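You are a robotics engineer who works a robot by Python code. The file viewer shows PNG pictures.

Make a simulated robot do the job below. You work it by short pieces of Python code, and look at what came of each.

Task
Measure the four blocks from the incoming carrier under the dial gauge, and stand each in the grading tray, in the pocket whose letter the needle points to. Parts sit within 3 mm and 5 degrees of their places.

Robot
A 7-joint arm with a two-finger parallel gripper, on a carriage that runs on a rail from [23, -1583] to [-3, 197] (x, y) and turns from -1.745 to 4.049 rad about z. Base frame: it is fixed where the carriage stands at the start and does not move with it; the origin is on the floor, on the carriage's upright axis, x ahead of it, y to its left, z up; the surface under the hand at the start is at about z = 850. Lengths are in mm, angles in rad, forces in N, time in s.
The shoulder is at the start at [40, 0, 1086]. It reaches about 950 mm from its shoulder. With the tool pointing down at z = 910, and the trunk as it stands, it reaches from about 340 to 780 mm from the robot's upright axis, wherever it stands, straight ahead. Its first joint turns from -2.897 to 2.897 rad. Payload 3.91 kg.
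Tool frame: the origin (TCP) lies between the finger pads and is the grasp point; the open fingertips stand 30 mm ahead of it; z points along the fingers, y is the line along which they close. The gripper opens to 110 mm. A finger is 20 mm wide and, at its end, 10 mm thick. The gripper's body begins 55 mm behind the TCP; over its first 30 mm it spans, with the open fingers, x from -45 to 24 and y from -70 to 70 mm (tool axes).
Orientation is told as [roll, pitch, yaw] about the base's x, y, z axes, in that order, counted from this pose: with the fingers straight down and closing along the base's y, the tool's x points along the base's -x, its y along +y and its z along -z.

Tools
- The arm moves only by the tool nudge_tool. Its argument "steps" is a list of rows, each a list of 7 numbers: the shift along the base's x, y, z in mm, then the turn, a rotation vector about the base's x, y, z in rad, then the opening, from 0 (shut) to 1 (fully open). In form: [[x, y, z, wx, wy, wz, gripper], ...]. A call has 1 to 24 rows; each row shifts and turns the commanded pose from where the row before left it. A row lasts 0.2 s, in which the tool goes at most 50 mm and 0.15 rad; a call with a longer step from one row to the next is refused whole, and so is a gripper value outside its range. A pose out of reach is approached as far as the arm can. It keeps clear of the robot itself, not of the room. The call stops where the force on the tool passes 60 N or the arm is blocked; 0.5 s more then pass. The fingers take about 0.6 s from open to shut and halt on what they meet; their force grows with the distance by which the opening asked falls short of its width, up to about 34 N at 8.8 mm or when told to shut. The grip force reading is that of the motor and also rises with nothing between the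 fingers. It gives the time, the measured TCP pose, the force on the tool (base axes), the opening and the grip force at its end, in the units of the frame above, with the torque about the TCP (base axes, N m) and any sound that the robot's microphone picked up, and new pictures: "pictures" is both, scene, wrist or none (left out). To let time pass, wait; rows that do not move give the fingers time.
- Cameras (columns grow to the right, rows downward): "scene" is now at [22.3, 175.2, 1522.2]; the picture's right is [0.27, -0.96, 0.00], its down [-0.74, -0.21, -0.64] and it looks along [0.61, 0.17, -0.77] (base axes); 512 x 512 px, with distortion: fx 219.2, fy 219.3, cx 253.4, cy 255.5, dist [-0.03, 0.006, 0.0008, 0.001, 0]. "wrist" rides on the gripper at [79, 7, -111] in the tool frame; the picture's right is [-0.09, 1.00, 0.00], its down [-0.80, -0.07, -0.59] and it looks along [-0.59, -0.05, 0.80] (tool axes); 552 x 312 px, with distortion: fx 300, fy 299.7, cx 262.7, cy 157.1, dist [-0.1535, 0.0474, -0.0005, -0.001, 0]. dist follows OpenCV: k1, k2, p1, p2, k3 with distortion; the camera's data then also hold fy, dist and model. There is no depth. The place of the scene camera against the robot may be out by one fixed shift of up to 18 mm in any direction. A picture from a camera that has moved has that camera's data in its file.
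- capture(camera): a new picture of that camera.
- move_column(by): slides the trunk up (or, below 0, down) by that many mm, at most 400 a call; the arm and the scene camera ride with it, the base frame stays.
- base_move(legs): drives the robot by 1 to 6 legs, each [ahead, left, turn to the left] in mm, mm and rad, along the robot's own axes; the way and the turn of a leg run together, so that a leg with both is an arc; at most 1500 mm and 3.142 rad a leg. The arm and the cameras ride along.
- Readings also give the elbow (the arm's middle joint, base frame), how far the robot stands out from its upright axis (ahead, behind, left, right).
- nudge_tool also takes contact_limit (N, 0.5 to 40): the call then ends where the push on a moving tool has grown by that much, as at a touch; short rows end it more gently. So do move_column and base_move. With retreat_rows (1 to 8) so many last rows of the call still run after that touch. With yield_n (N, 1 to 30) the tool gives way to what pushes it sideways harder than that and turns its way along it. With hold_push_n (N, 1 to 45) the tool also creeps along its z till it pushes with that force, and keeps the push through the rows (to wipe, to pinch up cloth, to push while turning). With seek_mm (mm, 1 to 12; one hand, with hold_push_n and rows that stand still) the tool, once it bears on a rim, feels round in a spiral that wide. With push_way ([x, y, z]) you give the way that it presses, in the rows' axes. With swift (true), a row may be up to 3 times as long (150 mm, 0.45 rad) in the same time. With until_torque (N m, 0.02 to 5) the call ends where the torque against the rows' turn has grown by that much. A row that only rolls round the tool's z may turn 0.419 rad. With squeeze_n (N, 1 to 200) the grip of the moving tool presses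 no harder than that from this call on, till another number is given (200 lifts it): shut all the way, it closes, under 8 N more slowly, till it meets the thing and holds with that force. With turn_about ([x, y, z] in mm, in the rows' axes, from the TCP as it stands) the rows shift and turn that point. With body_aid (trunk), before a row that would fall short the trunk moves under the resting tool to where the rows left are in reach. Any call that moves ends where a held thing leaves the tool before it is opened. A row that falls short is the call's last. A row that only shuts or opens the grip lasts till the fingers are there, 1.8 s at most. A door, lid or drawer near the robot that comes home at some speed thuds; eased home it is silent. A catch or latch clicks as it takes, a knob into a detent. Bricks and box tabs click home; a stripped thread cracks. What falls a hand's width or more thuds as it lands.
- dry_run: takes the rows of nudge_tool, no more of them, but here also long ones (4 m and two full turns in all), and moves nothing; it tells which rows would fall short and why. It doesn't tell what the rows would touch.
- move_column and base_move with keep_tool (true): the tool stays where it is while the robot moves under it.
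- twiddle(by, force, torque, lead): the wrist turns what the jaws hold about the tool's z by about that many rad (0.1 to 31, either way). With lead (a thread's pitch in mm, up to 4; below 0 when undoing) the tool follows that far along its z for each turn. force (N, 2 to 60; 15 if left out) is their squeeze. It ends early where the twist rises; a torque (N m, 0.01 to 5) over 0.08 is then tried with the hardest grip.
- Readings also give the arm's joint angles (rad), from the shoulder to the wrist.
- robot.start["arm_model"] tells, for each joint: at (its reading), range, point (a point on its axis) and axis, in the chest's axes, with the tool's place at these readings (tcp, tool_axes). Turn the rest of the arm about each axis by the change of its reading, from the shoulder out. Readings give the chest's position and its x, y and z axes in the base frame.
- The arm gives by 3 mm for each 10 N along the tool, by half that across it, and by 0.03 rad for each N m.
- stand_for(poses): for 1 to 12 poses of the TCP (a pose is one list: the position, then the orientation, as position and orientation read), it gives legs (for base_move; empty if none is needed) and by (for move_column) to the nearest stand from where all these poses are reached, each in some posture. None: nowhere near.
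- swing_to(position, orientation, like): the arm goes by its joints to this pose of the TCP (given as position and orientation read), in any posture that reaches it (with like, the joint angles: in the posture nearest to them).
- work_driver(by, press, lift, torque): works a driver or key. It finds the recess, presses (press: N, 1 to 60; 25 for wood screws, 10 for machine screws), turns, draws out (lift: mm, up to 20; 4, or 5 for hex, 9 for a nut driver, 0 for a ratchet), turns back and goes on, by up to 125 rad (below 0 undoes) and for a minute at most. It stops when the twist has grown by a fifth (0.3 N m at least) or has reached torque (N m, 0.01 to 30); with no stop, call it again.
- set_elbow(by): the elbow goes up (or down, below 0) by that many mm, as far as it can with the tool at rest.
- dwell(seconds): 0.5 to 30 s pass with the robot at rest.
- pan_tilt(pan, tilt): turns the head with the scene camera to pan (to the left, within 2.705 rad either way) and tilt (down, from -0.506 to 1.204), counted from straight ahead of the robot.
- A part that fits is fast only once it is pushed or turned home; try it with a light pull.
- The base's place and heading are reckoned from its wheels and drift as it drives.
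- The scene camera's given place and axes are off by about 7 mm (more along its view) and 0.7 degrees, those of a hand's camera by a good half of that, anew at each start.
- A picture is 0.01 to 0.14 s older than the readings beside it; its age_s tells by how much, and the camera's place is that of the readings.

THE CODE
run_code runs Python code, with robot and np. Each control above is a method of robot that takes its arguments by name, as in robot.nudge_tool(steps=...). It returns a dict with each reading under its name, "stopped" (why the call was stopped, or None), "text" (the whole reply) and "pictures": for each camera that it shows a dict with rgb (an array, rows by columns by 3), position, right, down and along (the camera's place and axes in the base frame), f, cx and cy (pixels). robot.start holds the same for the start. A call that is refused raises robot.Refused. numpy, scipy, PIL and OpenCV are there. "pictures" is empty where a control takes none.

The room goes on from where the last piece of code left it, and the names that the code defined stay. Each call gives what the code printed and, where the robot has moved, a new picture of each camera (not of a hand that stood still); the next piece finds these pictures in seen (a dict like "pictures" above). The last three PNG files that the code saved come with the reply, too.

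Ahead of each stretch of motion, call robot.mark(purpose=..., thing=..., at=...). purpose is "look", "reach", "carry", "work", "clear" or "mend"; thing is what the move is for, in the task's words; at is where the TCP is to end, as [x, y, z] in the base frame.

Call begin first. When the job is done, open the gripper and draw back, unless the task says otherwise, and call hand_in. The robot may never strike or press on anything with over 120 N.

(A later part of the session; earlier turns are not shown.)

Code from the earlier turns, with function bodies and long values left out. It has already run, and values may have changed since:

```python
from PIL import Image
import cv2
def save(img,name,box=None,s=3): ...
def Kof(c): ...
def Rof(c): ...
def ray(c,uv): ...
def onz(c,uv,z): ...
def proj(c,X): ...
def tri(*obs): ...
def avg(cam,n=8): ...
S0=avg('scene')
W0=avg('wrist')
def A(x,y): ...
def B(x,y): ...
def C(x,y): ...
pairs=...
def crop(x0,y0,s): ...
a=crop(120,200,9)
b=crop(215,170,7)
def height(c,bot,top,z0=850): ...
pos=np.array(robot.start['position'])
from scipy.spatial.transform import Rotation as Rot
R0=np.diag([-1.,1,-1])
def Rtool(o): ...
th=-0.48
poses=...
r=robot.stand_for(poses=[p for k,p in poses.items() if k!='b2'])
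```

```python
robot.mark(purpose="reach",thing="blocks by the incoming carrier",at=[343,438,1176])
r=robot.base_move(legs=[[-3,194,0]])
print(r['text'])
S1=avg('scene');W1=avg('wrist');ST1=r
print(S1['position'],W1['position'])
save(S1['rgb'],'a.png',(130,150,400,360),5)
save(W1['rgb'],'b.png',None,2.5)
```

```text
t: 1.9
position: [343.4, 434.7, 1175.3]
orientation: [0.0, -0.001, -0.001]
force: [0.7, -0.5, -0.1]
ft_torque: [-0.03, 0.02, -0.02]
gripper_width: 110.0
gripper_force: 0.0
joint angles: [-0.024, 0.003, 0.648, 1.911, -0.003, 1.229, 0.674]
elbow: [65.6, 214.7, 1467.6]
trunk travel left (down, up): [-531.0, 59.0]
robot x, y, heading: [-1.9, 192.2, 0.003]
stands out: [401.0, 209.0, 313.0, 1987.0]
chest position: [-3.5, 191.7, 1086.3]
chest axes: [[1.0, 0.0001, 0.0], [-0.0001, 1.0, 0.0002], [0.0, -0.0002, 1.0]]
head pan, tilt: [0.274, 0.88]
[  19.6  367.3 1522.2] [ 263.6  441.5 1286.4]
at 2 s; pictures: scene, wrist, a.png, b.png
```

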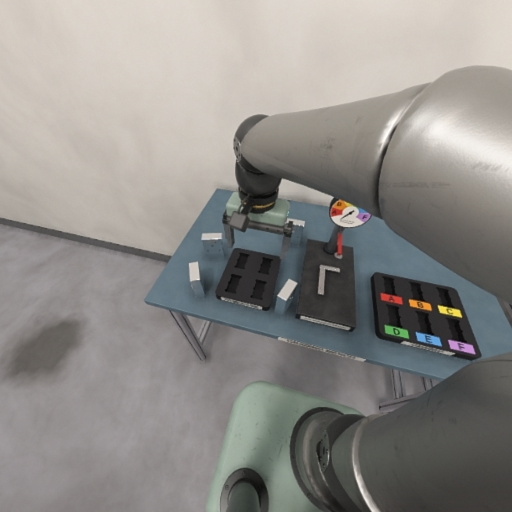

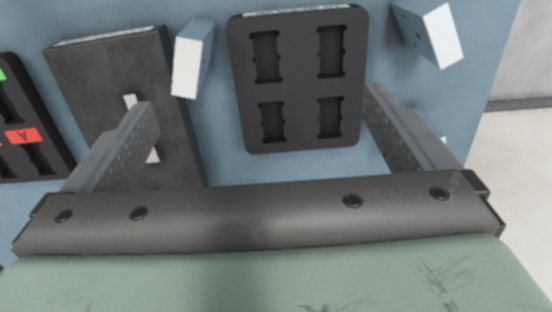

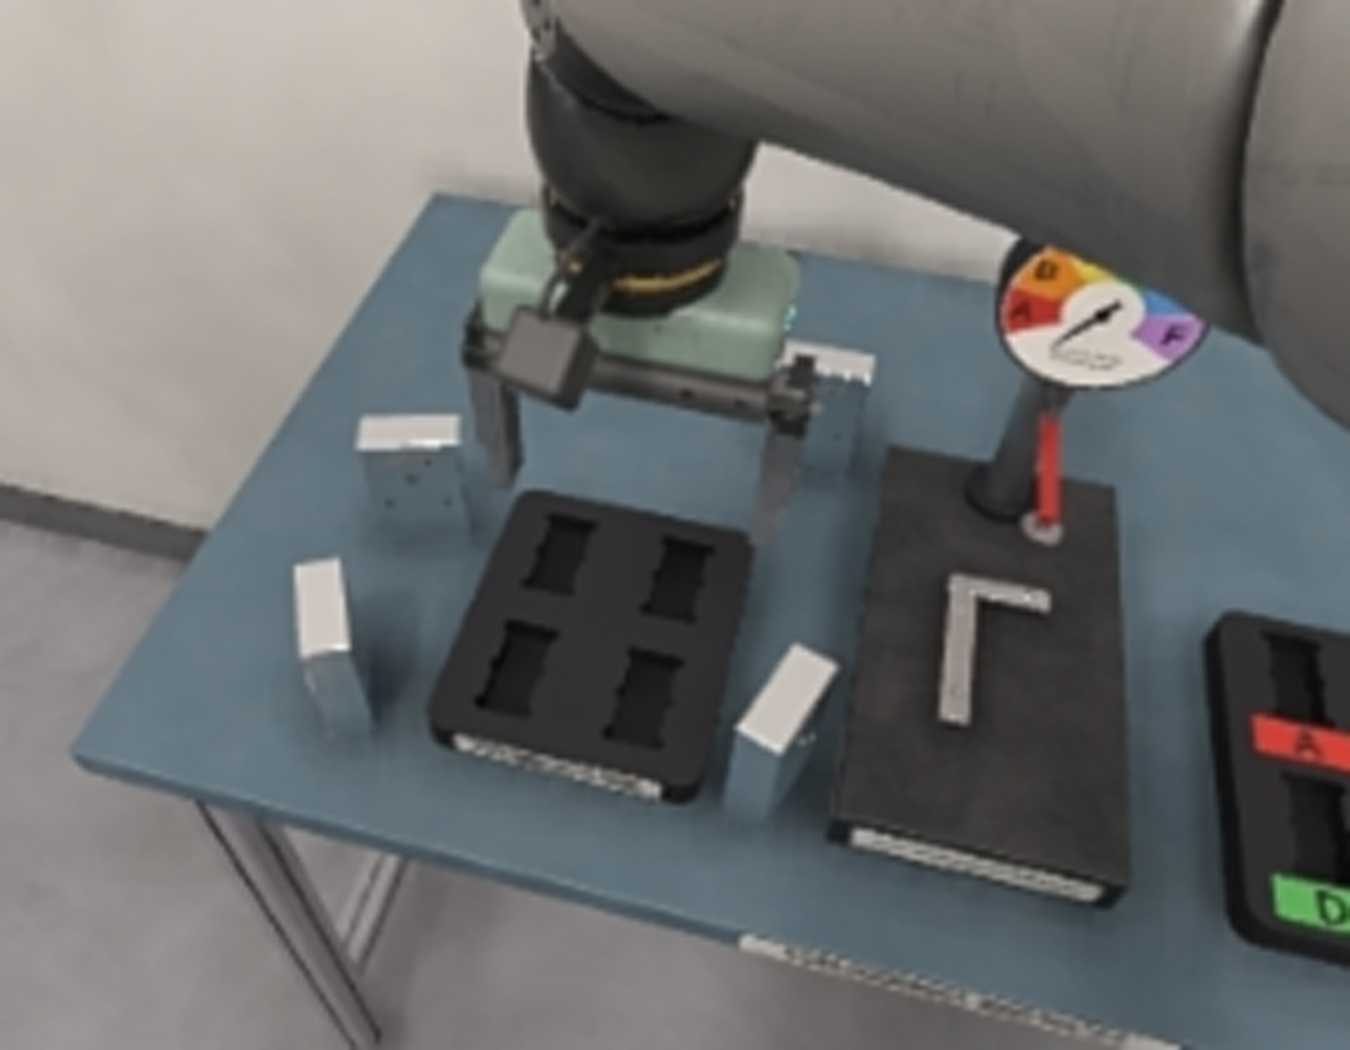

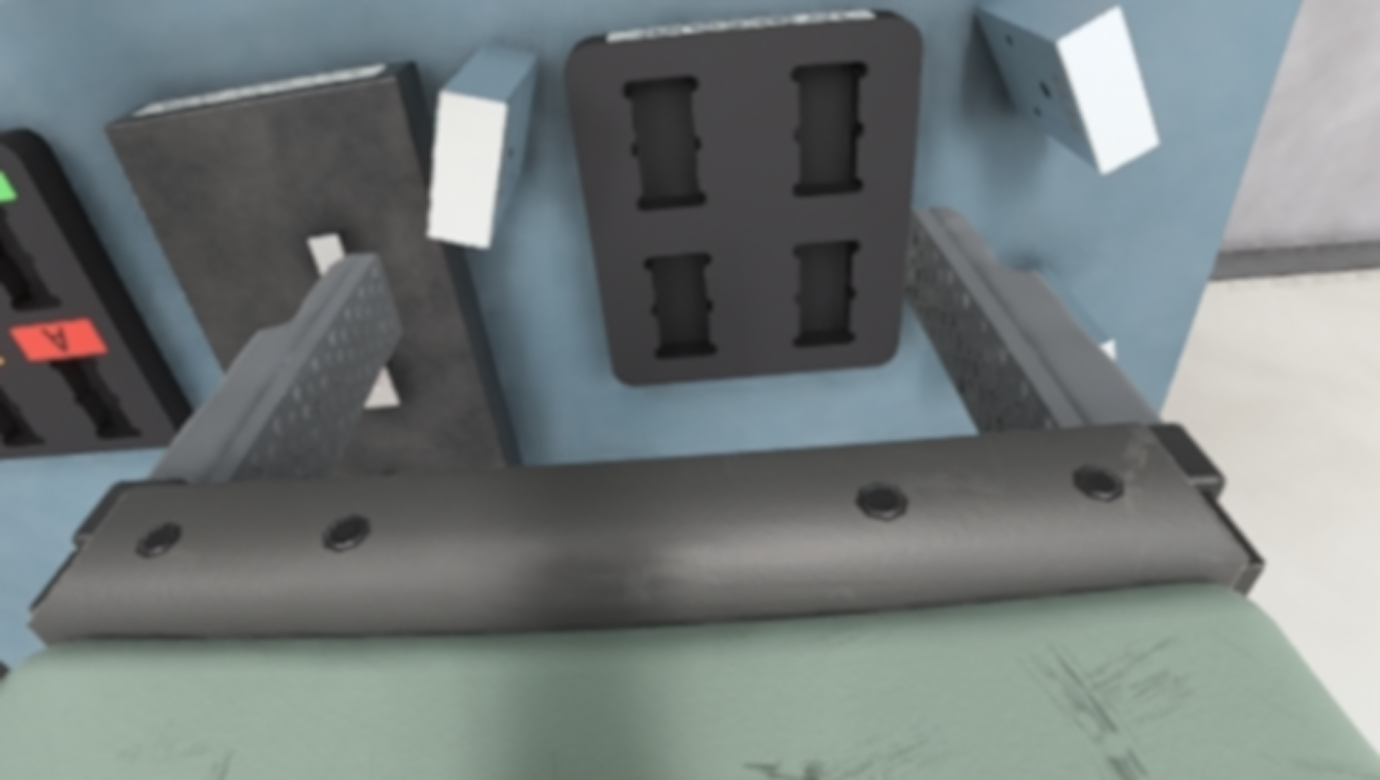

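```python
d1=crop(130,150,5)
wa=crop(150,0,5);wb=crop(0,20,6);wc=crop(350,0,6)
def T(n,*o):
    X,e=tri(*o);print(n,X,np.array(e));return X
print('scene')
T('foot',(S0,b(439,515)),(S1,d1(1043,527)))
T('red top',(S0,b(454,451)),(S1,d1(1051,417)))
T('dial F',(S0,b(592,250)),(S1,d1(1174,335)))
T('dial bottom',(S0,b(520,322)),(S1,d1(1085,385)))
T('plate FL',(S0,b(163,900)),(S1,d1(833,818)))
T('plate FR',(S0,b(540,992)),(S1,d1(1131,888)))
T('plate BR',(S0,b(625,480)),(S1,d1(1115,488)))
T('fence c',(S0,b(369,588)),(S1,d1(951,574)))
T('b2',(S0,a(306,269)),(S1,d1(357,448)));T('b2',(S0,a(496,214)),(S1,d1(459,416)))
T('b3',(S0,a(241,451)),(S1,d1(337,558)));T('b1',(S0,a(928,773)),(S1,d1(778,755)))
T('table FL',(S0,A(38,638)),(S1,d1(72,753)));T('table BL',(S0,A(472,120)),(S1,d1(436,195)))
print('wrist')
for p,q in zip([(1143,128),(1016,91),(903,393),(1018,426)],[(506,102),(440,91),(427,237),(489,248)]): T('b1',(W0,wa(*p)),(W1,C(*q)))
T('plate FL',(W0,wa(780,68)),(W1,C(396,77)))
T('plate FR',(W0,wa(98,148)),(W1,C(107,126)))
T('fence',(W0,wa(597,393)),(W1,C(337,234)));T('fence',(W0,wa(528,400)),(W1,C(307,239)));T('fence',(W0,wa(632,760)),(W1,C(400,404)))
T('A',(W0,wb(598,598)),(W1,C(11,326)));T('D',(W0,wb(712,246)),(W1,C(17,199)))
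T('b1 bottom',(W0,wa(925,20)),(W1,C(481,48)))
save(S1['rgb'],'a.png',(270,185,385,335),8)
save(S1['rgb'],'b.png',(360,260,490,370),8)
```

```text
scene
foot [ 507.4  231.3 1000.9] [0.1 0.1]
red top [ 551.   235.5 1026.7] [19.1 19.1]
dial F [ 584.2  187.8 1103.4] [0.7 0.7]
dial bottom [ 613.5  215.9 1031.3] [1.7 1.7]
plate FL [343.2 318.7 879.5] [1.5 1.5]
plate FR [340.8 141.7 889. ] [1. 1.]
plate BR [677.6 145.7 879.2] [0.1 0.1]
fence c [539.4 267.1 899.9] [0.4 0.4]
b2 [490.6 693.8 958.3] [0.5 0.5]
b2 [546.7 638.3 952.4] [1. 1.]
b3 [399.7 668.3 951.9] [0.6 0.6]
b1 [336.7 360.8 951. ] [0.7 0.7]
table FL [259.  820.5 857.5] [0.4 0.4]
table BL [943.3 829.5 853.3] [0. 0.]
wrist
b1 [345.1 368.2 953.4] [0.5 0.5]
b1 [336.7 339.8 952.3] [0. 0.]
b1 [404.6 316.8 952.8] [0.2 0.2]
b1 [415.  345.5 951.1] [0.4 0.4]
plate FL [341.6 297.2 883.9] [0.1 0.1]
plate FR [345.1 117.6 879.5] [0.3 0.3]
fence [420.3 244.  898. ] [0.1 0.1]
fence [420.9 225.1 898.2] [0.1 0.1]
fence [544.3 245.7 897.1] [0.3 0.3]
A [472.  -40.7 868.5] [1. 1.]
D [379.5  31.6 876.8] [0.3 0.3]
b1 bottom [336.4 339.3 859.3] [0.2 0.2]
at 2 s; pictures: a.png, b.png
```

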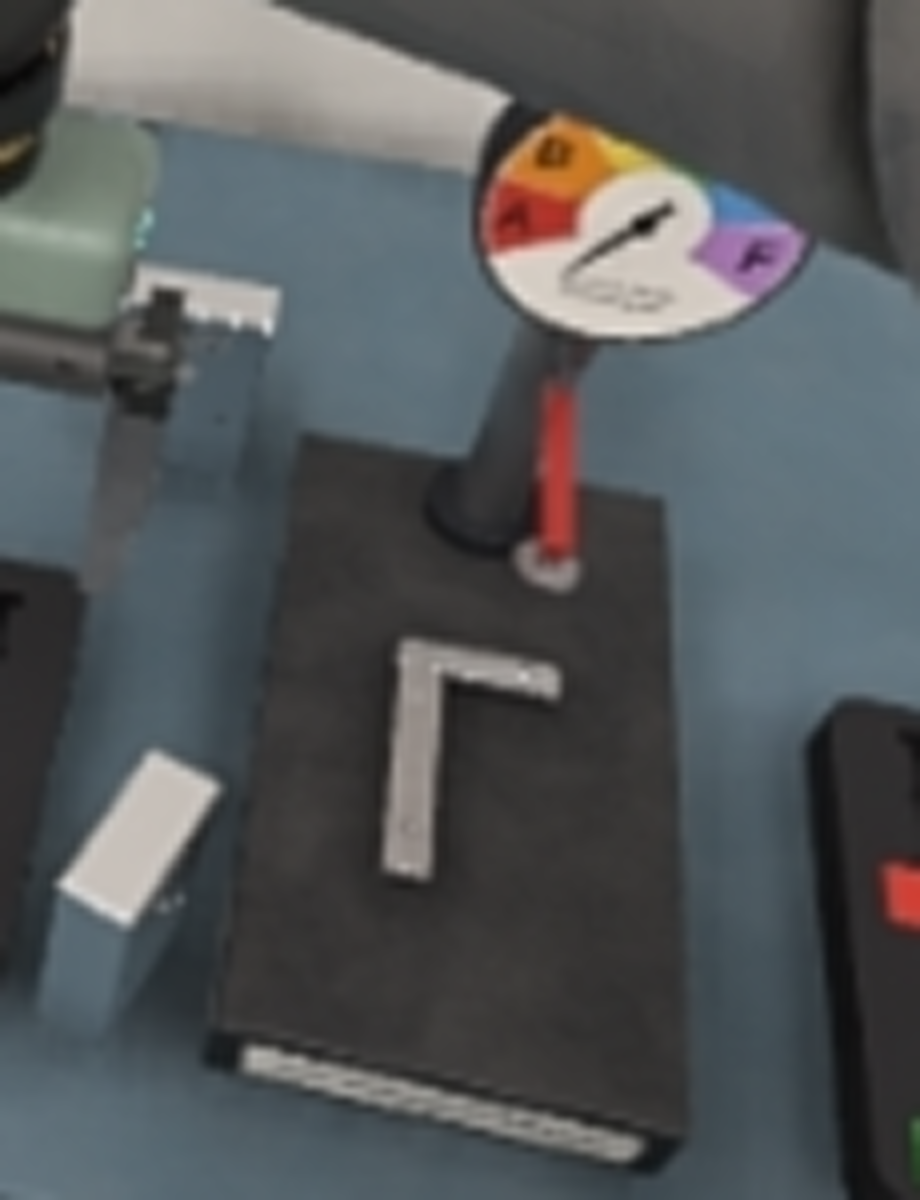

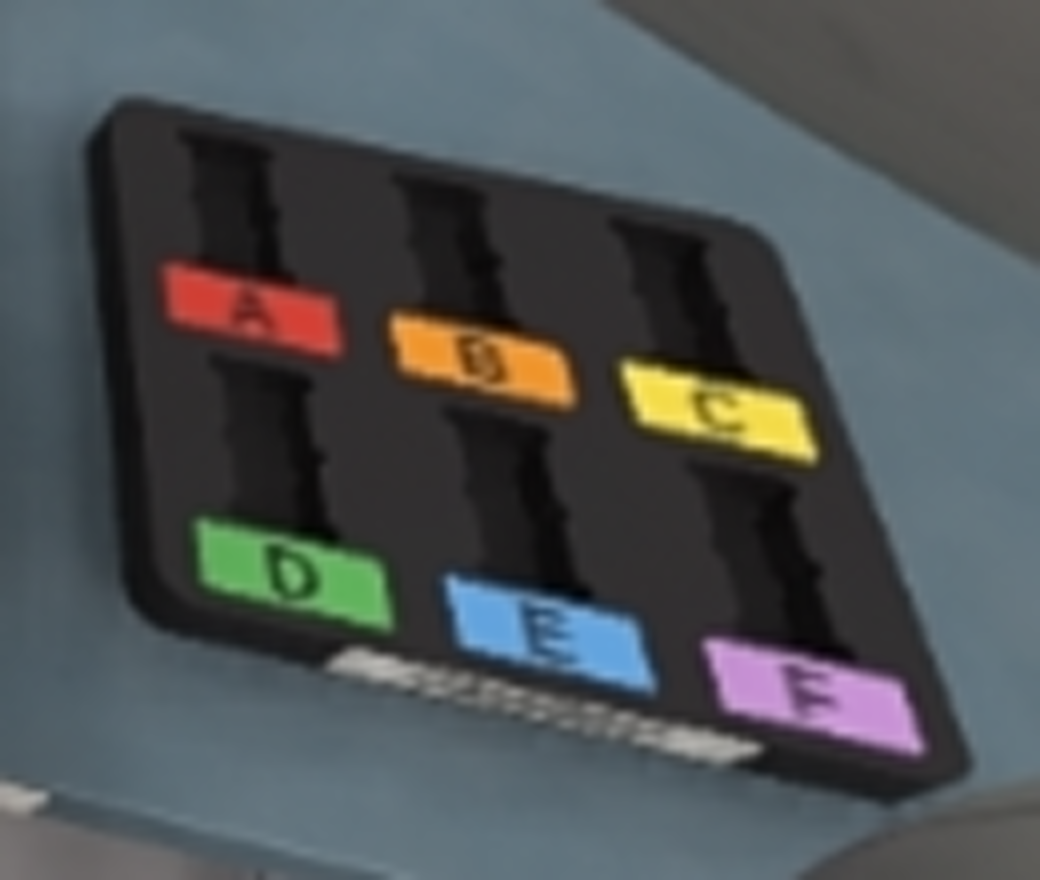

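```python
from scipy.ndimage import gaussian_filter1d
ST=ST1
TH=np.radians(20)
def eul(yaw,th=None): return np.array([0,-(TH if th is None else th),yaw])
def plan(wps,g0,vmax=42,wmax=0.13,blend=15,acc=0.34,st=None):
    """wps: list of (pos, euler, opening mm). smooth rows from the measured pose"""
    st=st or ST
    Q=[np.r_[st['position'],st['orientation'],g0]]+[np.r_[p,o,g] for p,o,g in wps]
    k=vmax/wmax
    def dist(u,v): return max(np.linalg.norm(u[:3]-v[:3]),k*(Rot.from_euler('xyz',v[3:6])*Rot.from_euler('xyz',u[3:6]).inv()).magnitude())
    D=[Q[0]]
    for u,v in zip(Q,Q[1:]):
        n=max(2,int(dist(u,v))); D+=[u+(v-u)*t for t in np.linspace(0,1,n+1)[1:]]
    D=np.array(D)
    if len(wps)>1 and blend:
        m=min(len(D)-1,int(4*blend)); E=np.vstack([2*D[0]-D[m:0:-1],D,2*D[-1]-D[-2:-m-2:-1]])
        D=gaussian_filter1d(E,blend,axis=0,mode='nearest')[m:-m]; D[0]=Q[0];D[-1]=Q[-1]
    s=np.r_[0,np.cumsum([dist(u,v)+1e-9 for u,v in zip(D,D[1:])])]
    n=1
    while True:
        v=np.array([min(1,acc*(i+1),acc*0.8*(n-i)) for i in range(n)])*vmax
        if v.sum()>=s[-1]: break
        n+=1
    ss=np.r_[0,np.cumsum(v)]/v.sum()*s[-1]
    Pn=np.stack([np.interp(ss,s,D[:,j]) for j in range(7)],1)
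    rows=[]
    for u,v in zip(Pn,Pn[1:]):
        w=(Rot.from_euler('xyz',v[3:6])*Rot.from_euler('xyz',u[3:6]).inv()).as_rotvec()
        rows.append([float(x) for x in np.r_[v[:3]-u[:3],w,np.clip(v[6]/110,0,1)]])
    return rows
def brief(r): print('t',r['t'],'pos',r['position'],'ori',r['orientation'],'F',r['force'],'M',r['ft_torque'],'w',r['gripper_width'],r['gripper_force'],'stop',r['stopped'],'| q',r['joint angles'],'elb',r['elbow'],{k:v for k,v in r.items() if 'sound' in k or 'mean' in k or 'hear' in k})
def run(rows,**kw):
    global ST
    for i in range(0,len(rows),24):
        ST=robot.nudge_tool(steps=rows[i:i+24],**kw); brief(ST)
        if ST['stopped']: print(ST['text']);break
    return ST
def shot(cam='wrist',n=8):
    c=avg(cam,n); c['st']=ST; return c
W0['st']=robot.start;W1['st']=ST1;S0['st']=robot.start;S1['st']=ST1
def gpose(cxy,yaw,top,back=10,depth=17):
    u=np.array([np.cos(yaw),np.sin(yaw),0]); return np.r_[cxy,top-depth]-back*u, eul(yaw)
g,o=gpose([375.4,342.6],np.radians(-18.4),952)
pre=g-75*Rtool(o)[:,2]
rows=plan([(pre,o,66)],110)
print(len(rows),pre);print(robot.dry_run(steps=rows)['text'])
robot.mark(purpose="reach",thing="first block",at=g.tolist())
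run(rows)
W2=shot();S2=shot('scene')
save(W2['rgb'],'a.png',None,2.5);save(S2['rgb'],'b.png',(250,170,400,340),7)
```

```text
7 [ 341.6  353.9 1005.5]
every row is in reach
t 3.7 pos [341.1, 355.0, 1005.4] ori [-0.003, -0.349, -0.319] F [0.1, 0.1, -0.7] M [-0.01, 0.03, 0.01] w 66.0 0.1 stop None | q [-0.028, 0.059, 0.644, 2.454, -0.665, 0.545, 1.546] elb [89.2, 218.0, 1466.4] {}
at 4 s; pictures: scene, wrist, a.png, b.png
```

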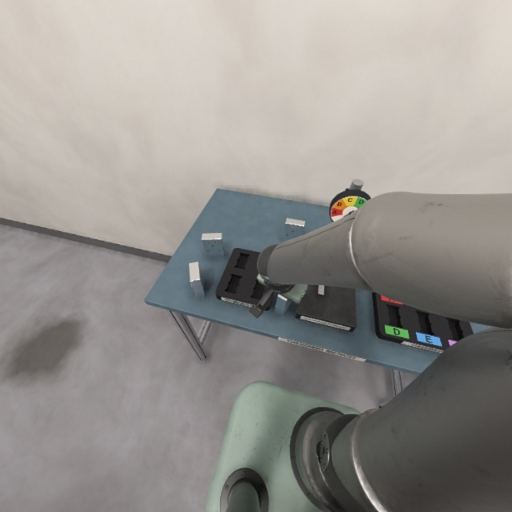

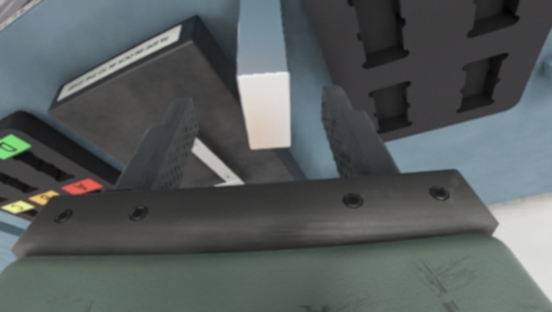

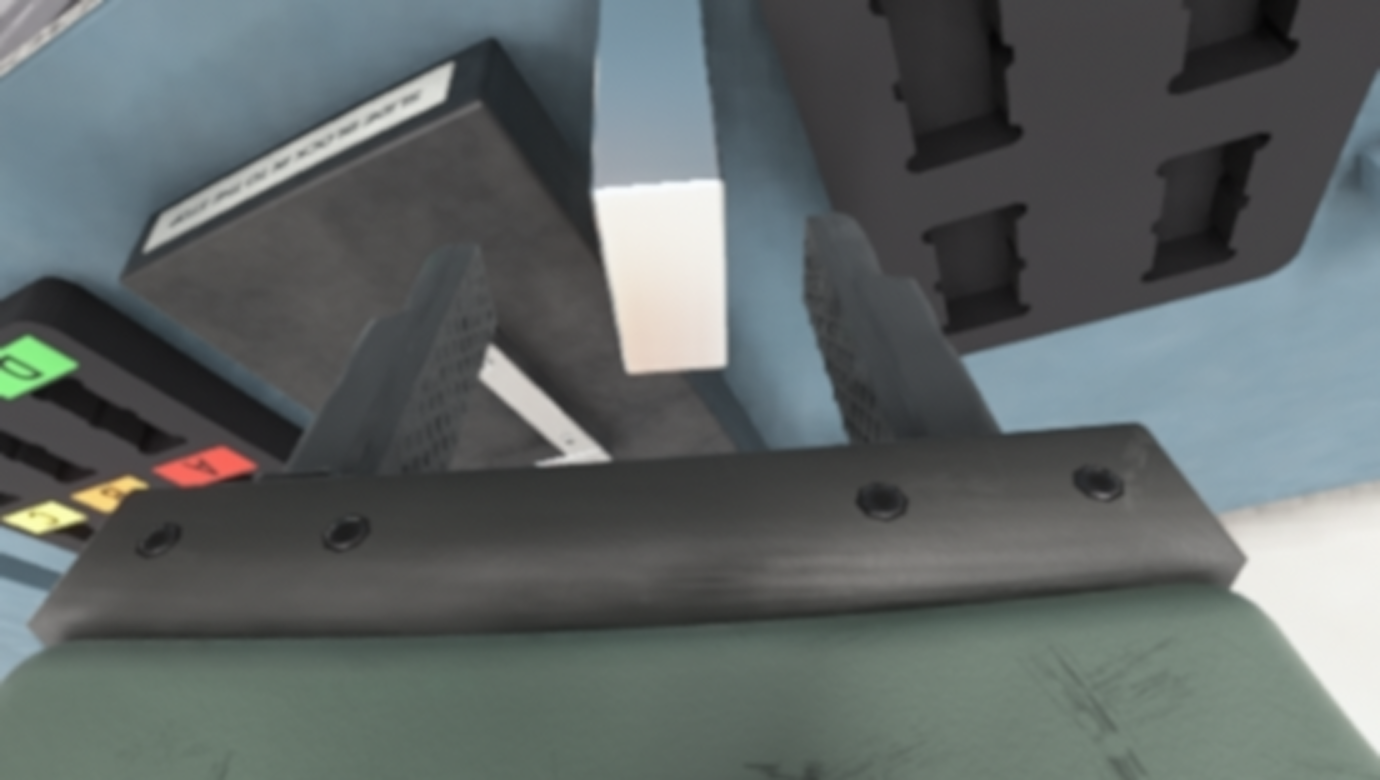

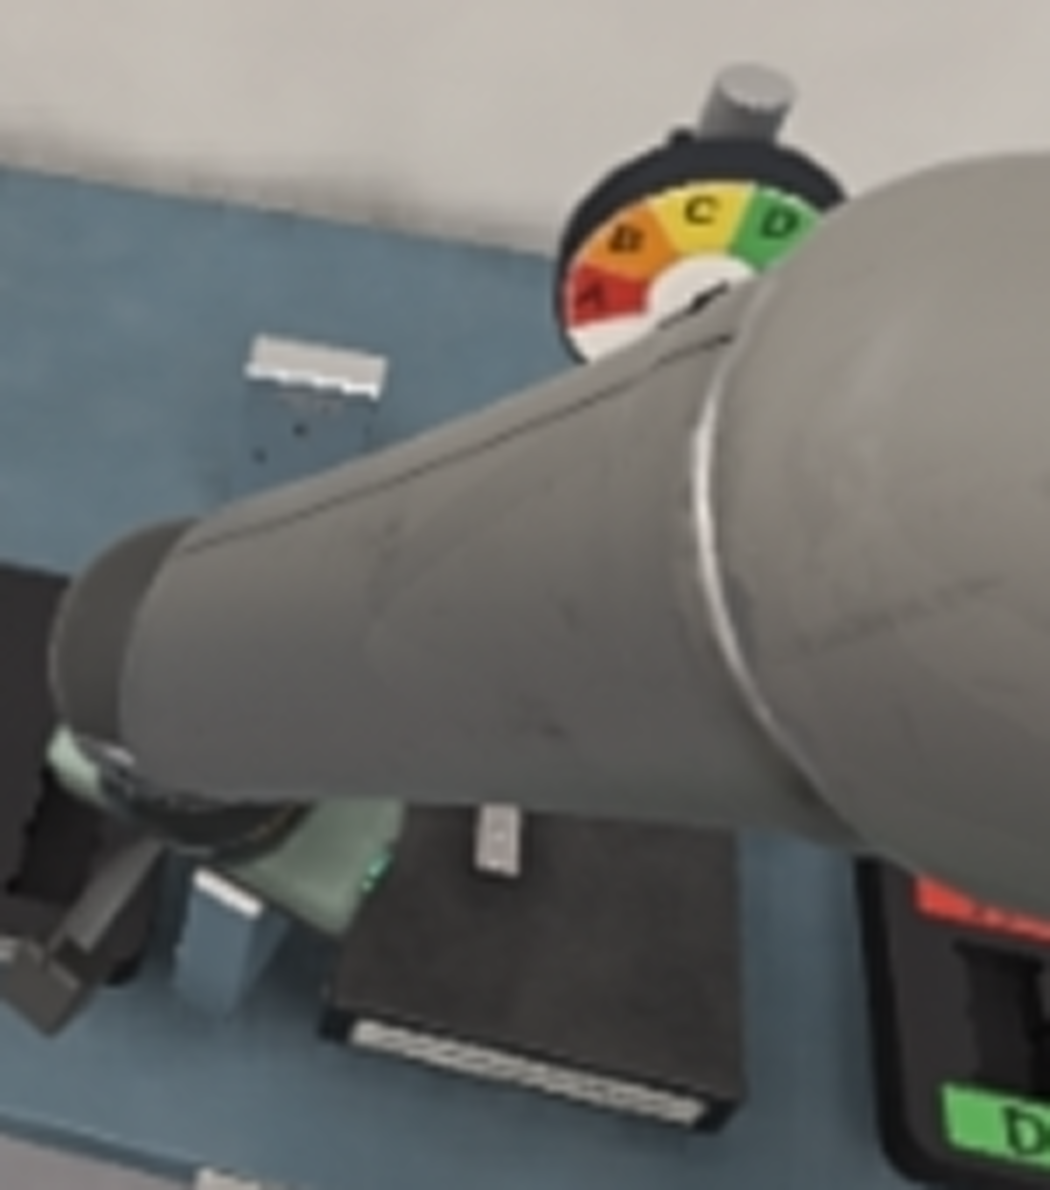

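```python
from scipy.optimize import least_squares
from scipy.ndimage import map_coordinates
PR={}  # name:(init, prior sd)
def addp(**k):
    for n,v in k.items(): PR[n]=v; PV.setdefault(n,v[0])
PV={}
for ax in 'xyz':
    addp(**{'wt'+ax:(0,3),'wr'+ax:(0,.006),'st'+ax:(0,15),'sr'+ax:(0,.012)})
PV['sty']=-21
addp(ox=(0,3),oy=(0,3),oth=(0,.005),wb=(0,.3),sb=(0,.3),wf=(1,.004),sf=(1,.004))
addp(L=(72,5),Wd=(30,3),zt=(852,10),px=(342,50),py=(208,50),pth=(0,.1),pz=(882,30),pw=(180,20),pl=(335,30),
     fz=(897,30),fx0=(78,30),fx1=(186,30),fx2=(202,30),fy0=(17,30),fy1=(36,30),fy2=(-35,30),
     tx=(366.5,50),ty=(-3.5,50),tth=(0.005,.1),tz=(875,30),dx=(120,20),dy=(91,20),lw=(68,20),lh=(28,20),
     cx=(390,50),cy=(470,50),cth=(0,.1),cz=(875,30))
for i,(x,y,t) in enumerate([(375.4,342.6,-18.4),(522,650,106.3),(362,646,28.2),(680,352,94)],1):
    addp(**{f'b{i}x':(x,50),f'b{i}y':(y,50),f'b{i}t':(np.radians(t),.3),f'b{i}z':(952,8)})
s2=crop(250,170,7)
Q=np.array([onz(S2,s2(*p),952) for p in [(380,398),(247,374),(257,336),(387,358)]]);d=Q[1]-Q[0]+Q[2]-Q[3]
print(Q.mean(0),np.degrees(np.arctan2(d[1],d[0])))
PV['b4x'],PV['b4y'],PV['b4t']=Q.mean(0)[0],Q.mean(0)[1]-21,np.arctan2(d[1],d[0])
def fr(x,y,t,z):
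    c,s=np.cos(t),np.sin(t); return lambda u,v,w=0:np.array([x+c*u-s*v,y+s*u+c*v,z+w])
def rect(E,n,F,u0,u1,v0,v1):
    E[n+'.f']=(F(u0,v0),F(u0,v1));E[n+'.b']=(F(u1,v0),F(u1,v1));E[n+'.r']=(F(u0,v0),F(u1,v0));E[n+'.l']=(F(u0,v1),F(u1,v1))
def model(p):
    E={}
    for i in range(1,5):
        rect(E,f'b{i}',fr(p[f'b{i}x'],p[f'b{i}y'],p[f'b{i}t'],p[f'b{i}z']),-p['L']/2,p['L']/2,-p['Wd']/2,p['Wd']/2)
    rect(E,'pl',fr(p['px'],p['py'],p['pth'],p['pz']),0,p['pl'],-p['pw']/2,p['pw']/2)
    rect(E,'pb',fr(p['px'],p['py'],p['pth'],p['zt']),0,p['pl'],-p['pw']/2,p['pw']/2)
    F=fr(p['px'],p['py'],p['pth'],p['fz'])
    rect(E,'f1',F,p['fx0'],p['fx1'],p['fy0'],p['fy1']);del E['f1.b']
    rect(E,'f2',F,p['fx1'],p['fx2'],p['fy2'],p['fy1']);E['f2.f']=(F(p['fx1'],p['fy2']),F(p['fx1'],p['fy0']))
    F=fr(p['tx'],p['ty'],p['tth'],p['tz'])
    for k,n in enumerate('DEFABC'):
        u=(k//3)*p['dx'];v=-(k%3)*p['dy']
        rect(E,'L'+n,F,u-p['lh']/2,u+p['lh']/2,v-p['lw']/2,v+p['lw']/2)
    return E
def fix(c,p=None):
    p=p or PV; o=dict(c); R=Rof(c); U,_,Vt=np.linalg.svd(R);R=U@Vt; pos=np.array(c['position'],float)
    k='w' if c['rgb'].shape[1]==552 else 's'
    t=np.array([p[k+'t'+x] for x in 'xyz'])
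    pos=pos+(Rtool(c['st']['orientation'])@t if k=='w' else t)
    R=R@Rot.from_rotvec([p[k+'r'+x] for x in 'xyz']).as_matrix()
    if c['st']['t']==0:
        Z=Rot.from_rotvec([0,0,p['oth']]).as_matrix(); R=Z@R;pos=Z@pos+[p['ox'],p['oy'],0]
    o.update(position=pos,right=R[:,0],down=R[:,1],along=R[:,2],k=k,f=c['f']*p[k+'f'],fy=c['fy']*p[k+'f']);return o
def mask(polys,f,shape,grow=3):
    m=np.zeros(shape[:2],np.uint8)
    for P_ in polys: cv2.fillPoly(m,[np.round([f(*q) for q in P_]).astype(np.int32)],1)
    return cv2.dilate(m,np.ones((2*grow+1,)*2,np.uint8))
body=[(0,780),(20,620),(110,482),(700,452),(1180,420),(1270,570),(1380,780)]
m110=mask([body,[(150,490),(250,335),(290,320),(340,255),(380,253),(403,330),(330,490)],[(912,208),(960,208),(1000,265),(1040,270),(1165,430),(980,440),(905,290)]],C,W0['rgb'].shape)
m66=mask([body,[(283,480),(372,320),(403,310),(435,245),(480,242),(497,320),(450,480)],[(805,215),(850,213),(882,275),(915,278),(1002,440),(850,445),(805,300)]],C,W0['rgb'].shape)
def extract(c,names,m=None,rng=3,thr=6):
    cc=fix(c);E=model(PV);img=c['rgb'].astype(float);H,Wi=img.shape[:2];out=[]
    for nm in names:
        t0,t1=0,1
        if isinstance(nm,tuple): nm,t0,t1=nm
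        for e in [k for k in E if k==nm or k.startswith(nm+'.')]:
            P0,P1=E[e];q=proj(cc,[P0,P1]);Lp=np.linalg.norm(q[1]-q[0])
            if Lp<6: continue
            ts=np.linspace(max(t0,2.2/Lp),min(t1,1-2.2/Lp),int(np.clip(Lp*(t1-t0)/1.5,3,30)))
            X=P0+ts[:,None]*(P1-P0);uv=proj(cc,X);tg=proj(cc,X+(P1-P0)*.01)-uv;tg/=np.linalg.norm(tg,axis=1)[:,None];nr=np.c_[-tg[:,1],tg[:,0]]
            pts=[];pol=[]
            for u,n in zip(uv,nr):
                if not(4<u[0]<Wi-5 and 4<u[1]<H-5) or (m is not None and m[int(u[1]+.5),int(u[0]+.5)]): continue
                s=np.arange(-rng-2,rng+2.01,.1);pp=u+s[:,None]*n
                pr=np.stack([map_coordinates(img[...,j],[pp[:,1],pp[:,0]],order=1) for j in range(3)],1)
                gr=gaussian_filter1d(pr,6,axis=0,order=1,mode='nearest')*10;gm=np.linalg.norm(gr,axis=1)[20:-20];i=np.argmax(gm)
                if gm[i]<thr or i in(0,len(gm)-1): continue
                pts.append(pp[20+i]);pol.append(n*np.sign(gr[20+i].sum()))
            if len(pts)>=2: out.append((e,np.array(pts),np.array(pol)))
    return out
VIEWS={'W0':(W0,['b1','b2.l','b2.r','b2.f','f1','f2','LD','LE','LF','LA','LB','LC',('pl.r',0,.7),('pl.l',0,.7),'pb.f'],m110),
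'W1':(W1,['b1','b3','f1','f2','LA','LD',('pl.r',0,.4),'pb.f',('pb.l',.4,.7)],m110),
'W2':(W2,['b1','f1.l','f1.r','LD','LA','LB','LC',('pl.r',0,.4),'pb.f',('pb.l',0,.15)],m66),
'S0':(S0,['b1','b2','b3','f1','LA','LB','LC','LD','LE','LF','pl.r',('pl.l',0,.85),'pb.f'],None),
'S1':(S1,['b1','b2','b3','f1','f2','LA','LB','LC','LD','LE','LF','pl.r','pb.f',('pl.b',.7,1)],None),
'S2':(S2,['b2','b3','b4'],None)}
# gripper features: symmetric pairs (view, left px, right px, name)
addp(s1y=(50,20),s2y=(28,20),sx=(24,1.5),sz=(-66,15),tipx=(10,1),tipz=(30,1))
def blob(c,uv,r=9):
    g=c['rgb'].astype(float).mean(2);x,y=int(uv[0]+.5),int(uv[1]+.5);sub=g[y-r:y+r+1,x-r-3:x+r+4]
    bg=np.linspace(sub[:,0],sub[:,-1],sub.shape[1]).T;m=(sub<bg*.72).astype(np.uint8)
    h=cv2.convexHull(np.argwhere(m)[:,::-1].astype(np.int32));M=cv2.moments(h);return (M['m10']/M['m00']+x-r-3,M['m01']/M['m00']+y-r)
SC=[blob(W1,C(*q)) for q in [(157,540),(345,533),(882,501),(1098,483)]];print(np.array(SC)*2.5+.75)
def toolres(p):
    out=[]
    def f(c,X,uv,sd):
        st=c['st'];out.extend((proj(fix(c,p),np.array(st['position'])+Rtool(st['orientation'])@np.array(X))[0]-uv)/sd)
    for uv,y in zip(SC,[-p['s1y'],-p['s2y'],p['s2y'],p['s1y']]): f(W1,[p['sx'],y,p['sz']],uv,.8)
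    f(W0,[p['tipx'],55,p['tipz']],wc(88,503),.8);f(W0,[p['tipx'],-55,p['tipz']],wb(908,487),.8)
    f(W2,[p['tipx'],33,p['tipz']],C(805,218),1);f(W2,[p['tipx'],-33,p['tipz']],C(481,243),1)
    return out
OBS={};EXTRA=[]
def vres(v,p,E):
    cc=fix(VIEWS[v][0],p);R=Rof(cc);o=[]
    for e,pts,pol in OBS[v]:
        u=cv2.undistortPointsIter((pts+pol*p[cc['k']+'b'])[:,None],Kof(cc),cc['dist'],None,None,(3,20,1e-9))[:,0]
        P0,P1=E[e];n=np.cross((P0-cc['position'])@R,(P1-cc['position'])@R);n/=np.linalg.norm(n[:2])
        o.append((e,(u@n[:2]+n[2])*cc['f']))
    return o
def solve(free=None,views=None):
    free=free or list(PR);views=views or list(OBS)
    def res(x):
        p=dict(PV);p.update(zip(free,x));E=model(p);r=[]
        for v in views:
            for e,d in vres(v,p,E):
                d=np.sign(d)*np.sqrt(2*.25*(np.sqrt(1+d*d/.25)-1))
                r.append(d/.2/np.sqrt(len(d))*(1 if v[0]=='W' else .6)*min(1.5,np.sqrt(len(d)/8)))
        r.append(toolres(p));r.append([(p[n]-PR[n][0])/PR[n][1] for n in free]);r.append([f(p) for f in EXTRA])
        return np.concatenate(r)
    s=least_squares(res,[PV[n] for n in free],x_scale=[PR[n][1] for n in free],max_nfev=12)
    PV.update(zip(free,s.x));sd=np.sqrt(np.diag(np.linalg.inv(s.jac.T@s.jac)));return dict(zip(free,sd)),s.cost
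def show(sd,names=None): print('; '.join((f'{n} {PV[n]:.4f}±{sd[n]:.4f}' if PR[n][1]<.31 else f'{n} {PV[n]:.1f}±{sd[n]:.1f}') for n in (names or sd)))
def overlay(v,name,s=2.5,box=None):
    c=VIEWS[v][0];im=cv2.resize(c['rgb'],None,fx=s,fy=s,interpolation=cv2.INTER_CUBIC);cc=fix(c);E=model(PV)
    for e,pts,_ in OBS[v]:
        q=(proj(cc,np.linspace(*E[e],12))+.5)*s-.5
        cv2.polylines(im,[np.round(q*16).astype(np.int32)],False,(255,0,255),1,cv2.LINE_AA,4)
        for u in pts: cv2.circle(im,tuple(int(x) for x in np.round((u+.5)*s-.5)),1,(0,255,0),-1)
    if box: im=im[int(box[1]*s):int(box[3]*s),int(box[0]*s):int(box[2]*s)]
    Image.fromarray(im).save(name)
for rng in (5,3,2):
    for v,(c,n,m) in VIEWS.items(): OBS[v]=extract(c,n,m,rng if v[0]=='W' else min(rng,2.5))
    sd,cost=solve();print(cost)
show(sd);print(np.array(toolres(PV)))
for v in OBS: print(v,[(e,round(float(d.mean()),2)) for e,d in vres(v,PV,model(PV)) if abs(d.mean())>.3])
overlay('W0','a.png');overlay('W2','b.png');save(W2['rgb'][::-1,::-1],'c.png',(340,190,520,305),6)
```

```text
[678.7 386.5 952. ] 90.8352101696733
[[ 158.9  540.4]
 [ 346.4  533.3]
 [ 881.8  502.4]
 [1097.7  484.1]]
159.64693224384095
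111.59940917794654
84.82339946709055
wtx -6.6±0.6; wrx -0.0004±0.0010; stx 4.5±2.7; srx 0.0034±0.0031; wty 2.5±0.2; wry -0.0027±0.0014; sty -12.7±1.5; sry 0.0095±0.0020; wtz 0.0±0.8; wrz -0.0036±0.0013; stz -2.8±2.6; srz -0.0073±0.0013; ox 0.5±0.3; oy 1.2±0.3; oth 0.0009±0.0005; wb 0.5852±0.0652; sb 0.2653±0.0435; wf 0.9993±0.0021; sf 0.9994±0.0037; L 70.6±0.2; Wd 29.0±0.2; zt 851.7±0.9; px 351.8±0.4; py 210.0±0.4; pth 0.0195±0.0020; pz 888.5±0.7; pw 179.8±0.5; pl 330.4±2.2; fz 901.8±0.6; fx0 75.5±0.4; fx1 181.9±0.5; fx2 196.2±0.5; fy0 16.8±0.2; fy1 34.0±0.3; fy2 -33.0±0.5; tx 372.8±0.4; ty 1.8±0.5; tth 0.0183±0.0019; tz 881.9±0.6; dx 114.5±0.2; dy 90.2±0.1; lw 65.4±0.3; lh 25.9±0.2; cx 390.0±50.0; cy 470.0±50.0; cth -0.0000±0.1000; cz 875.0±30.0; b1x 381.0±0.4; b1y 344.3±0.3; b1t -0.3189±0.0029; b1z 955.3±0.7; b2x 526.9±3.1; b2y 648.8±4.2; b2t 1.8944±0.0130; b2z 951.9±4.0; b3x 365.0±0.8; b3y 640.7±0.8; b3t 0.5109±0.0046; b3z 953.4±1.3; b4x 688.8±9.4; b4y 352.3±50.0; b4t 1.6059±0.0755; b4z 952.8±7.8; s1y 46.3±1.0; s2y 25.4±0.6; sx 23.3±1.1; sz -62.8±1.2; tipx 9.8±0.5; tipz 29.1±0.8
[ 0.1 -0.9 -0.3 -0.3 -0.2  0.3  0.1  0.8 -0.7  0.1  0.3 -0.8  1.4  0.1
  0.6  0.2]
W0 []
W1 []
W2 [('LD.f', 0.56)]
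S0 [('LB.r', -0.35), ('LC.r', -0.5), ('LC.l', -0.63), ('LD.r', -0.34), ('LF.r', -0.4), ('LF.l', -0.42)]
S1 [('b1.l', 0.37)]
S2 [('b2.l', -0.33)]
at 4 s; pictures: a.png, b.png, c.png
```

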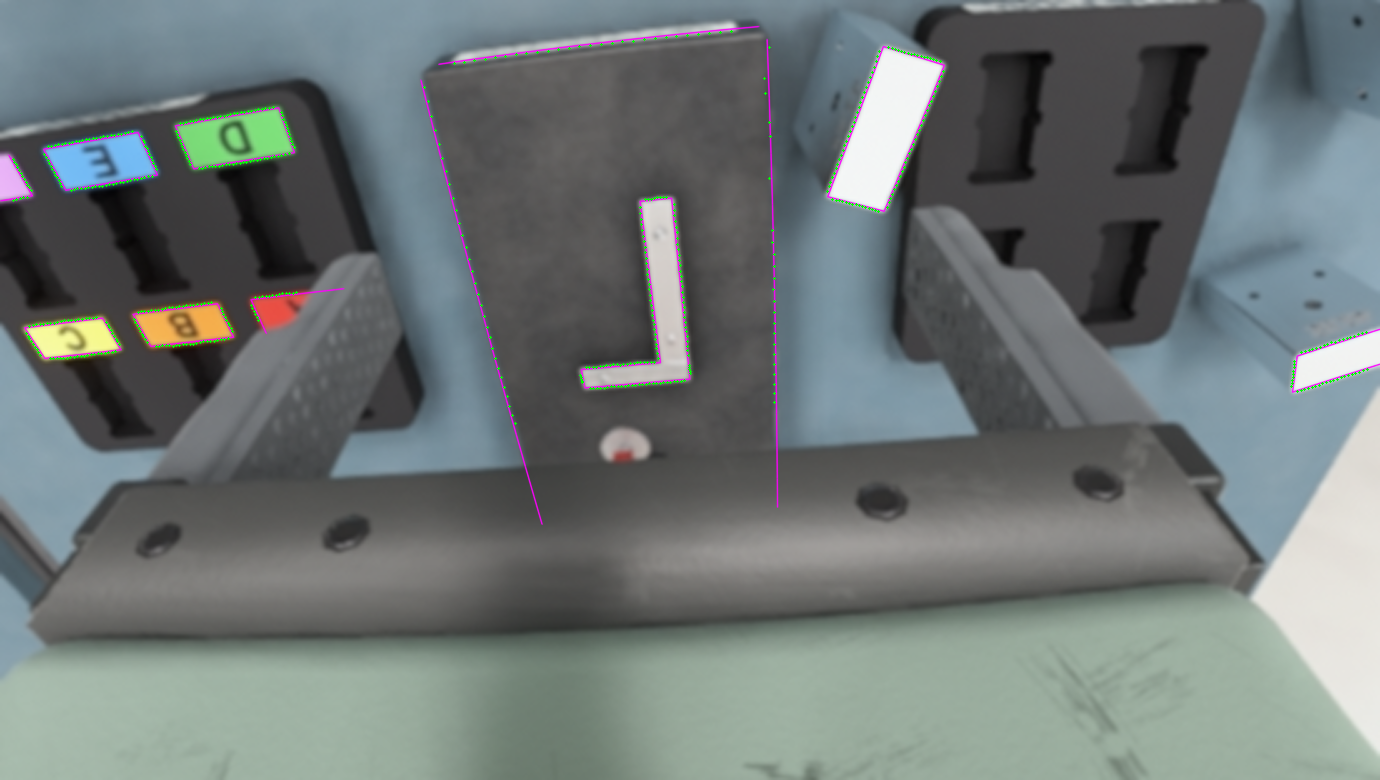

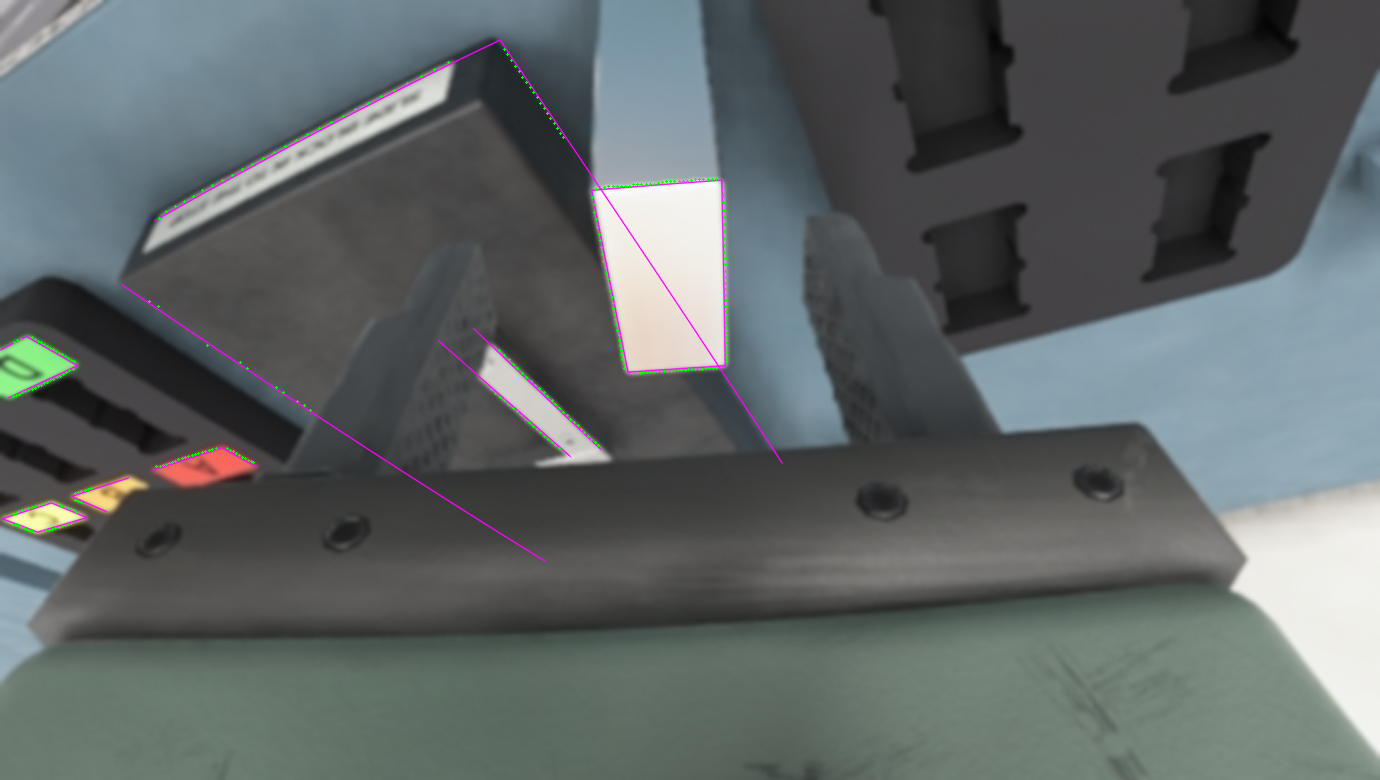

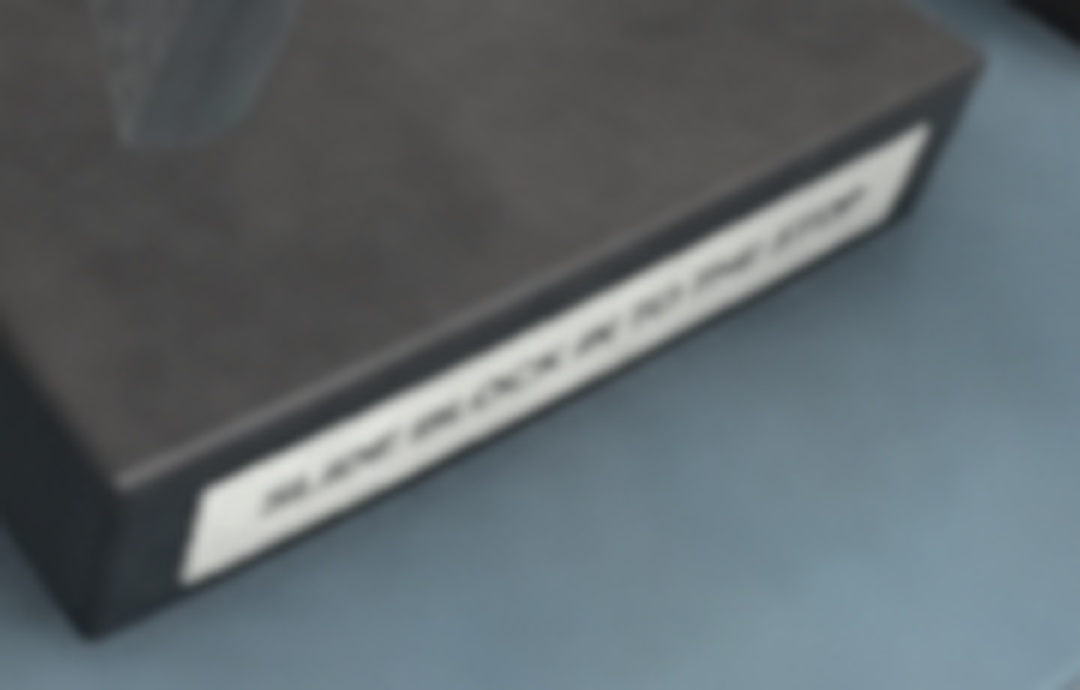

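```python
def extract(c,names,m=None,rng=3,thr=4):
    cc=fix(c);E=model(PV);img=c['rgb'].astype(float);lin=(img/255)**2.2;H,Wi=img.shape[:2];out=[]
    for nm in names:
        t0,t1=0,1
        if isinstance(nm,tuple): nm,t0,t1=nm
        for e in [k for k in E if k==nm or k.startswith(nm+'.')]:
            P0,P1=E[e];q=proj(cc,[P0,P1]);Lp=np.linalg.norm(q[1]-q[0])
            if Lp<4: continue
            mg=min(.35,2.2/Lp)
            ts=np.linspace(max(t0,mg),min(t1,1-mg),int(np.clip(Lp*(t1-t0)/1.5,3,30)))
            X=P0+ts[:,None]*(P1-P0);uv=proj(cc,X);tg=proj(cc,X+(P1-P0)*.01)-uv;tg/=np.linalg.norm(tg,axis=1)[:,None];nr=np.c_[-tg[:,1],tg[:,0]]
            pts=[];pol=[]
            for u,n in zip(uv,nr):
                if not(4<u[0]<Wi-5 and 4<u[1]<H-5) or (m is not None and m[int(u[1]+.5),int(u[0]+.5)]): continue
                s=np.arange(-rng-2,rng+2.01,.1);pp=u+s[:,None]*n
                pr=np.stack([map_coordinates(lin[...,j],[pp[:,1],pp[:,0]],order=1) for j in range(3)],1)
                gr=gaussian_filter1d(pr,6,axis=0,order=1,mode='nearest')*10;gm=np.linalg.norm(gr,axis=1)[20:-20];i=np.argmax(gm)
                g2=np.linalg.norm(gaussian_filter1d(pr**(1/2.2)*255,6,axis=0,order=1,mode='nearest')[20+i])*10
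                if g2<thr or i in(0,len(gm)-1): continue
                pts.append(pp[20+i]);pol.append(n*np.sign(gr[20+i].sum()))
            if len(pts)>=2: out.append((e,np.array(pts),np.array(pol)))
    return out
for v in list(VIEWS):
    c,n,m=VIEWS[v];VIEWS[v]=(c,[x for x in n if x!='pb.f']+([('pb.f',.94,1)] if v=='W2' else []),m)
PV['b4y']=362
for rng in (2.5,2):
    for v,(c,n,m) in VIEWS.items(): OBS[v]=extract(c,n,m,rng)
    sd,cost=solve();print(cost)
show(sd);print(np.array(toolres(PV)))
for v in OBS: print(v,[(e,round(float(d.mean()),2)) for e,d in vres(v,PV,model(PV)) if abs(d.mean())>.3])
g1=crop(270,185,8)
ft=T('foot',(fix(S0),b(439,515)),(fix(S1),g1(547,565)),(fix(W0),wa(501,893)))
def ony(c,uv,y):
    d=ray(c,uv);return c['position']+d*(y-c['position'][1])/d[1]
print('red',ony(fix(S1),g1(559,555),ft[1]),ony(fix(S1),g1(559,390),ft[1]+1))
T('hub',(fix(S0),b(508,212)),(fix(S1),g1(645,224)))
print('column',onz(fix(S1),g1(487,505),PV['pz']+8))
def ortho(c,F,u0,u1,v0,v1,s=4,gain=1):
    U,V=np.meshgrid(np.arange(u1,u0,-1/s),np.arange(v1,v0,-1/s),indexing='ij')
    o=F(0,0);X=o+U.reshape(-1,1)*(F(1,0)-o)+V.reshape(-1,1)*(F(0,1)-o)
    cc=fix(c);Xc=(X-cc['position'])@Rof(cc);x=Xc[:,0]/Xc[:,2];y=Xc[:,1]/Xc[:,2];r2=x*x+y*y;k1,k2,p1,p2,_=cc['dist'];f=1+k1*r2+k2*r2*r2
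    mx=(x*f+2*p1*x*y+p2*(r2+2*x*x))*cc['f']+cc['cx'];my=(y*f+p1*(r2+2*y*y)+2*p2*x*y)*cc['fy']+cc['cy']
    im=cv2.remap(c['rgb'],mx.reshape(U.shape).astype(np.float32),my.reshape(U.shape).astype(np.float32),cv2.INTER_CUBIC)
    return np.clip(im*float(gain),0,255).astype(np.uint8)
FT=lambda:fr(PV['tx'],PV['ty'],PV['tth'],PV['tz'])
Image.fromarray(ortho(W0,FT(),-30,230,-240,60,4,2.5)).save('a.png')
Image.fromarray(ortho(S0,FT(),-30,230,-240,60,4,3)).save('b.png')
Image.fromarray(ortho(W1,fr(0,0,0,PV['tz']),330,590,360,600,4,2.5)).save('c.png')
```

```text
94.04920925328804
88.69510673320536
wtx -6.2±0.6; wrx -0.0010±0.0010; stx 4.0±2.8; srx 0.0042±0.0032; wty 2.5±0.2; wry -0.0023±0.0014; sty -12.9±1.5; sry 0.0093±0.0020; wtz -0.7±0.8; wrz -0.0037±0.0013; stz -2.6±2.6; srz -0.0074±0.0014; ox 0.5±0.3; oy 1.3±0.3; oth 0.0008±0.0005; wb 0.2332±0.0728; sb 0.1109±0.0457; wf 1.0007±0.0022; sf 0.9999±0.0037; L 70.9±0.2; Wd 29.0±0.2; zt 852.8±0.9; px 348.2±0.5; py 210.2±0.4; pth 0.0191±0.0022; pz 888.6±0.7; pw 179.6±0.5; pl 334.5±2.2; fz 902.3±0.6; fx0 79.3±0.5; fx1 185.6±0.6; fx2 199.8±0.6; fy0 16.9±0.3; fy1 33.7±0.2; fy2 -32.9±0.5; tx 372.8±0.4; ty 2.0±0.5; tth 0.0188±0.0020; tz 882.3±0.6; dx 114.5±0.2; dy 90.2±0.1; lw 65.1±0.3; lh 25.5±0.3; cx 390.0±50.0; cy 470.0±50.0; cth 0.0000±0.1000; cz 875.0±30.0; b1x 381.1±0.4; b1y 344.4±0.3; b1t -0.3193±0.0029; b1z 955.2±0.7; b2x 525.4±1.7; b2y 646.9±1.9; b2t 1.8935±0.0129; b2z 954.3±2.1; b3x 364.7±0.8; b3y 640.4±0.8; b3t 0.5108±0.0046; b3z 954.6±1.3; b4x 687.7±8.8; b4y 367.8±1.7; b4t 1.6115±0.0673; b4z 953.6±7.4; s1y 46.3±1.0; s2y 25.4±0.6; sx 23.7±1.1; sz -63.4±1.2; tipx 9.9±0.5; tipz 28.7±0.8
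[ 0.1 -0.9 -0.2 -0.3 -0.1  0.4  0.2  0.8 -1.   0.2  0.4 -0.9  1.3  0.1
  0.7  0.2]
W0 []
W1 []
W2 [('LD.f', 0.36)]
S0 [('b2.l', -0.43), ('LA.r', -0.49), ('LB.r', -0.31), ('LC.r', -0.46), ('LC.l', -0.62), ('LD.r', -0.41), ('LF.r', -0.33), ('LF.l', -0.45)]
S1 [('b1.l', 0.36), ('LD.r', 0.34)]
S2 [('b2.l', -0.35)]
foot [ 512.8  214.5 1004.6] [0.2 0.4 0.6]
red [ 502.8  214.5 1021.7] [ 599.2  215.5 1017.2]
hub [ 596.8  211.6 1110.3] [2.9 2.9]
column [645.9 213.8 896.6]
at 4 s; pictures: a.png, b.png, c.png
```

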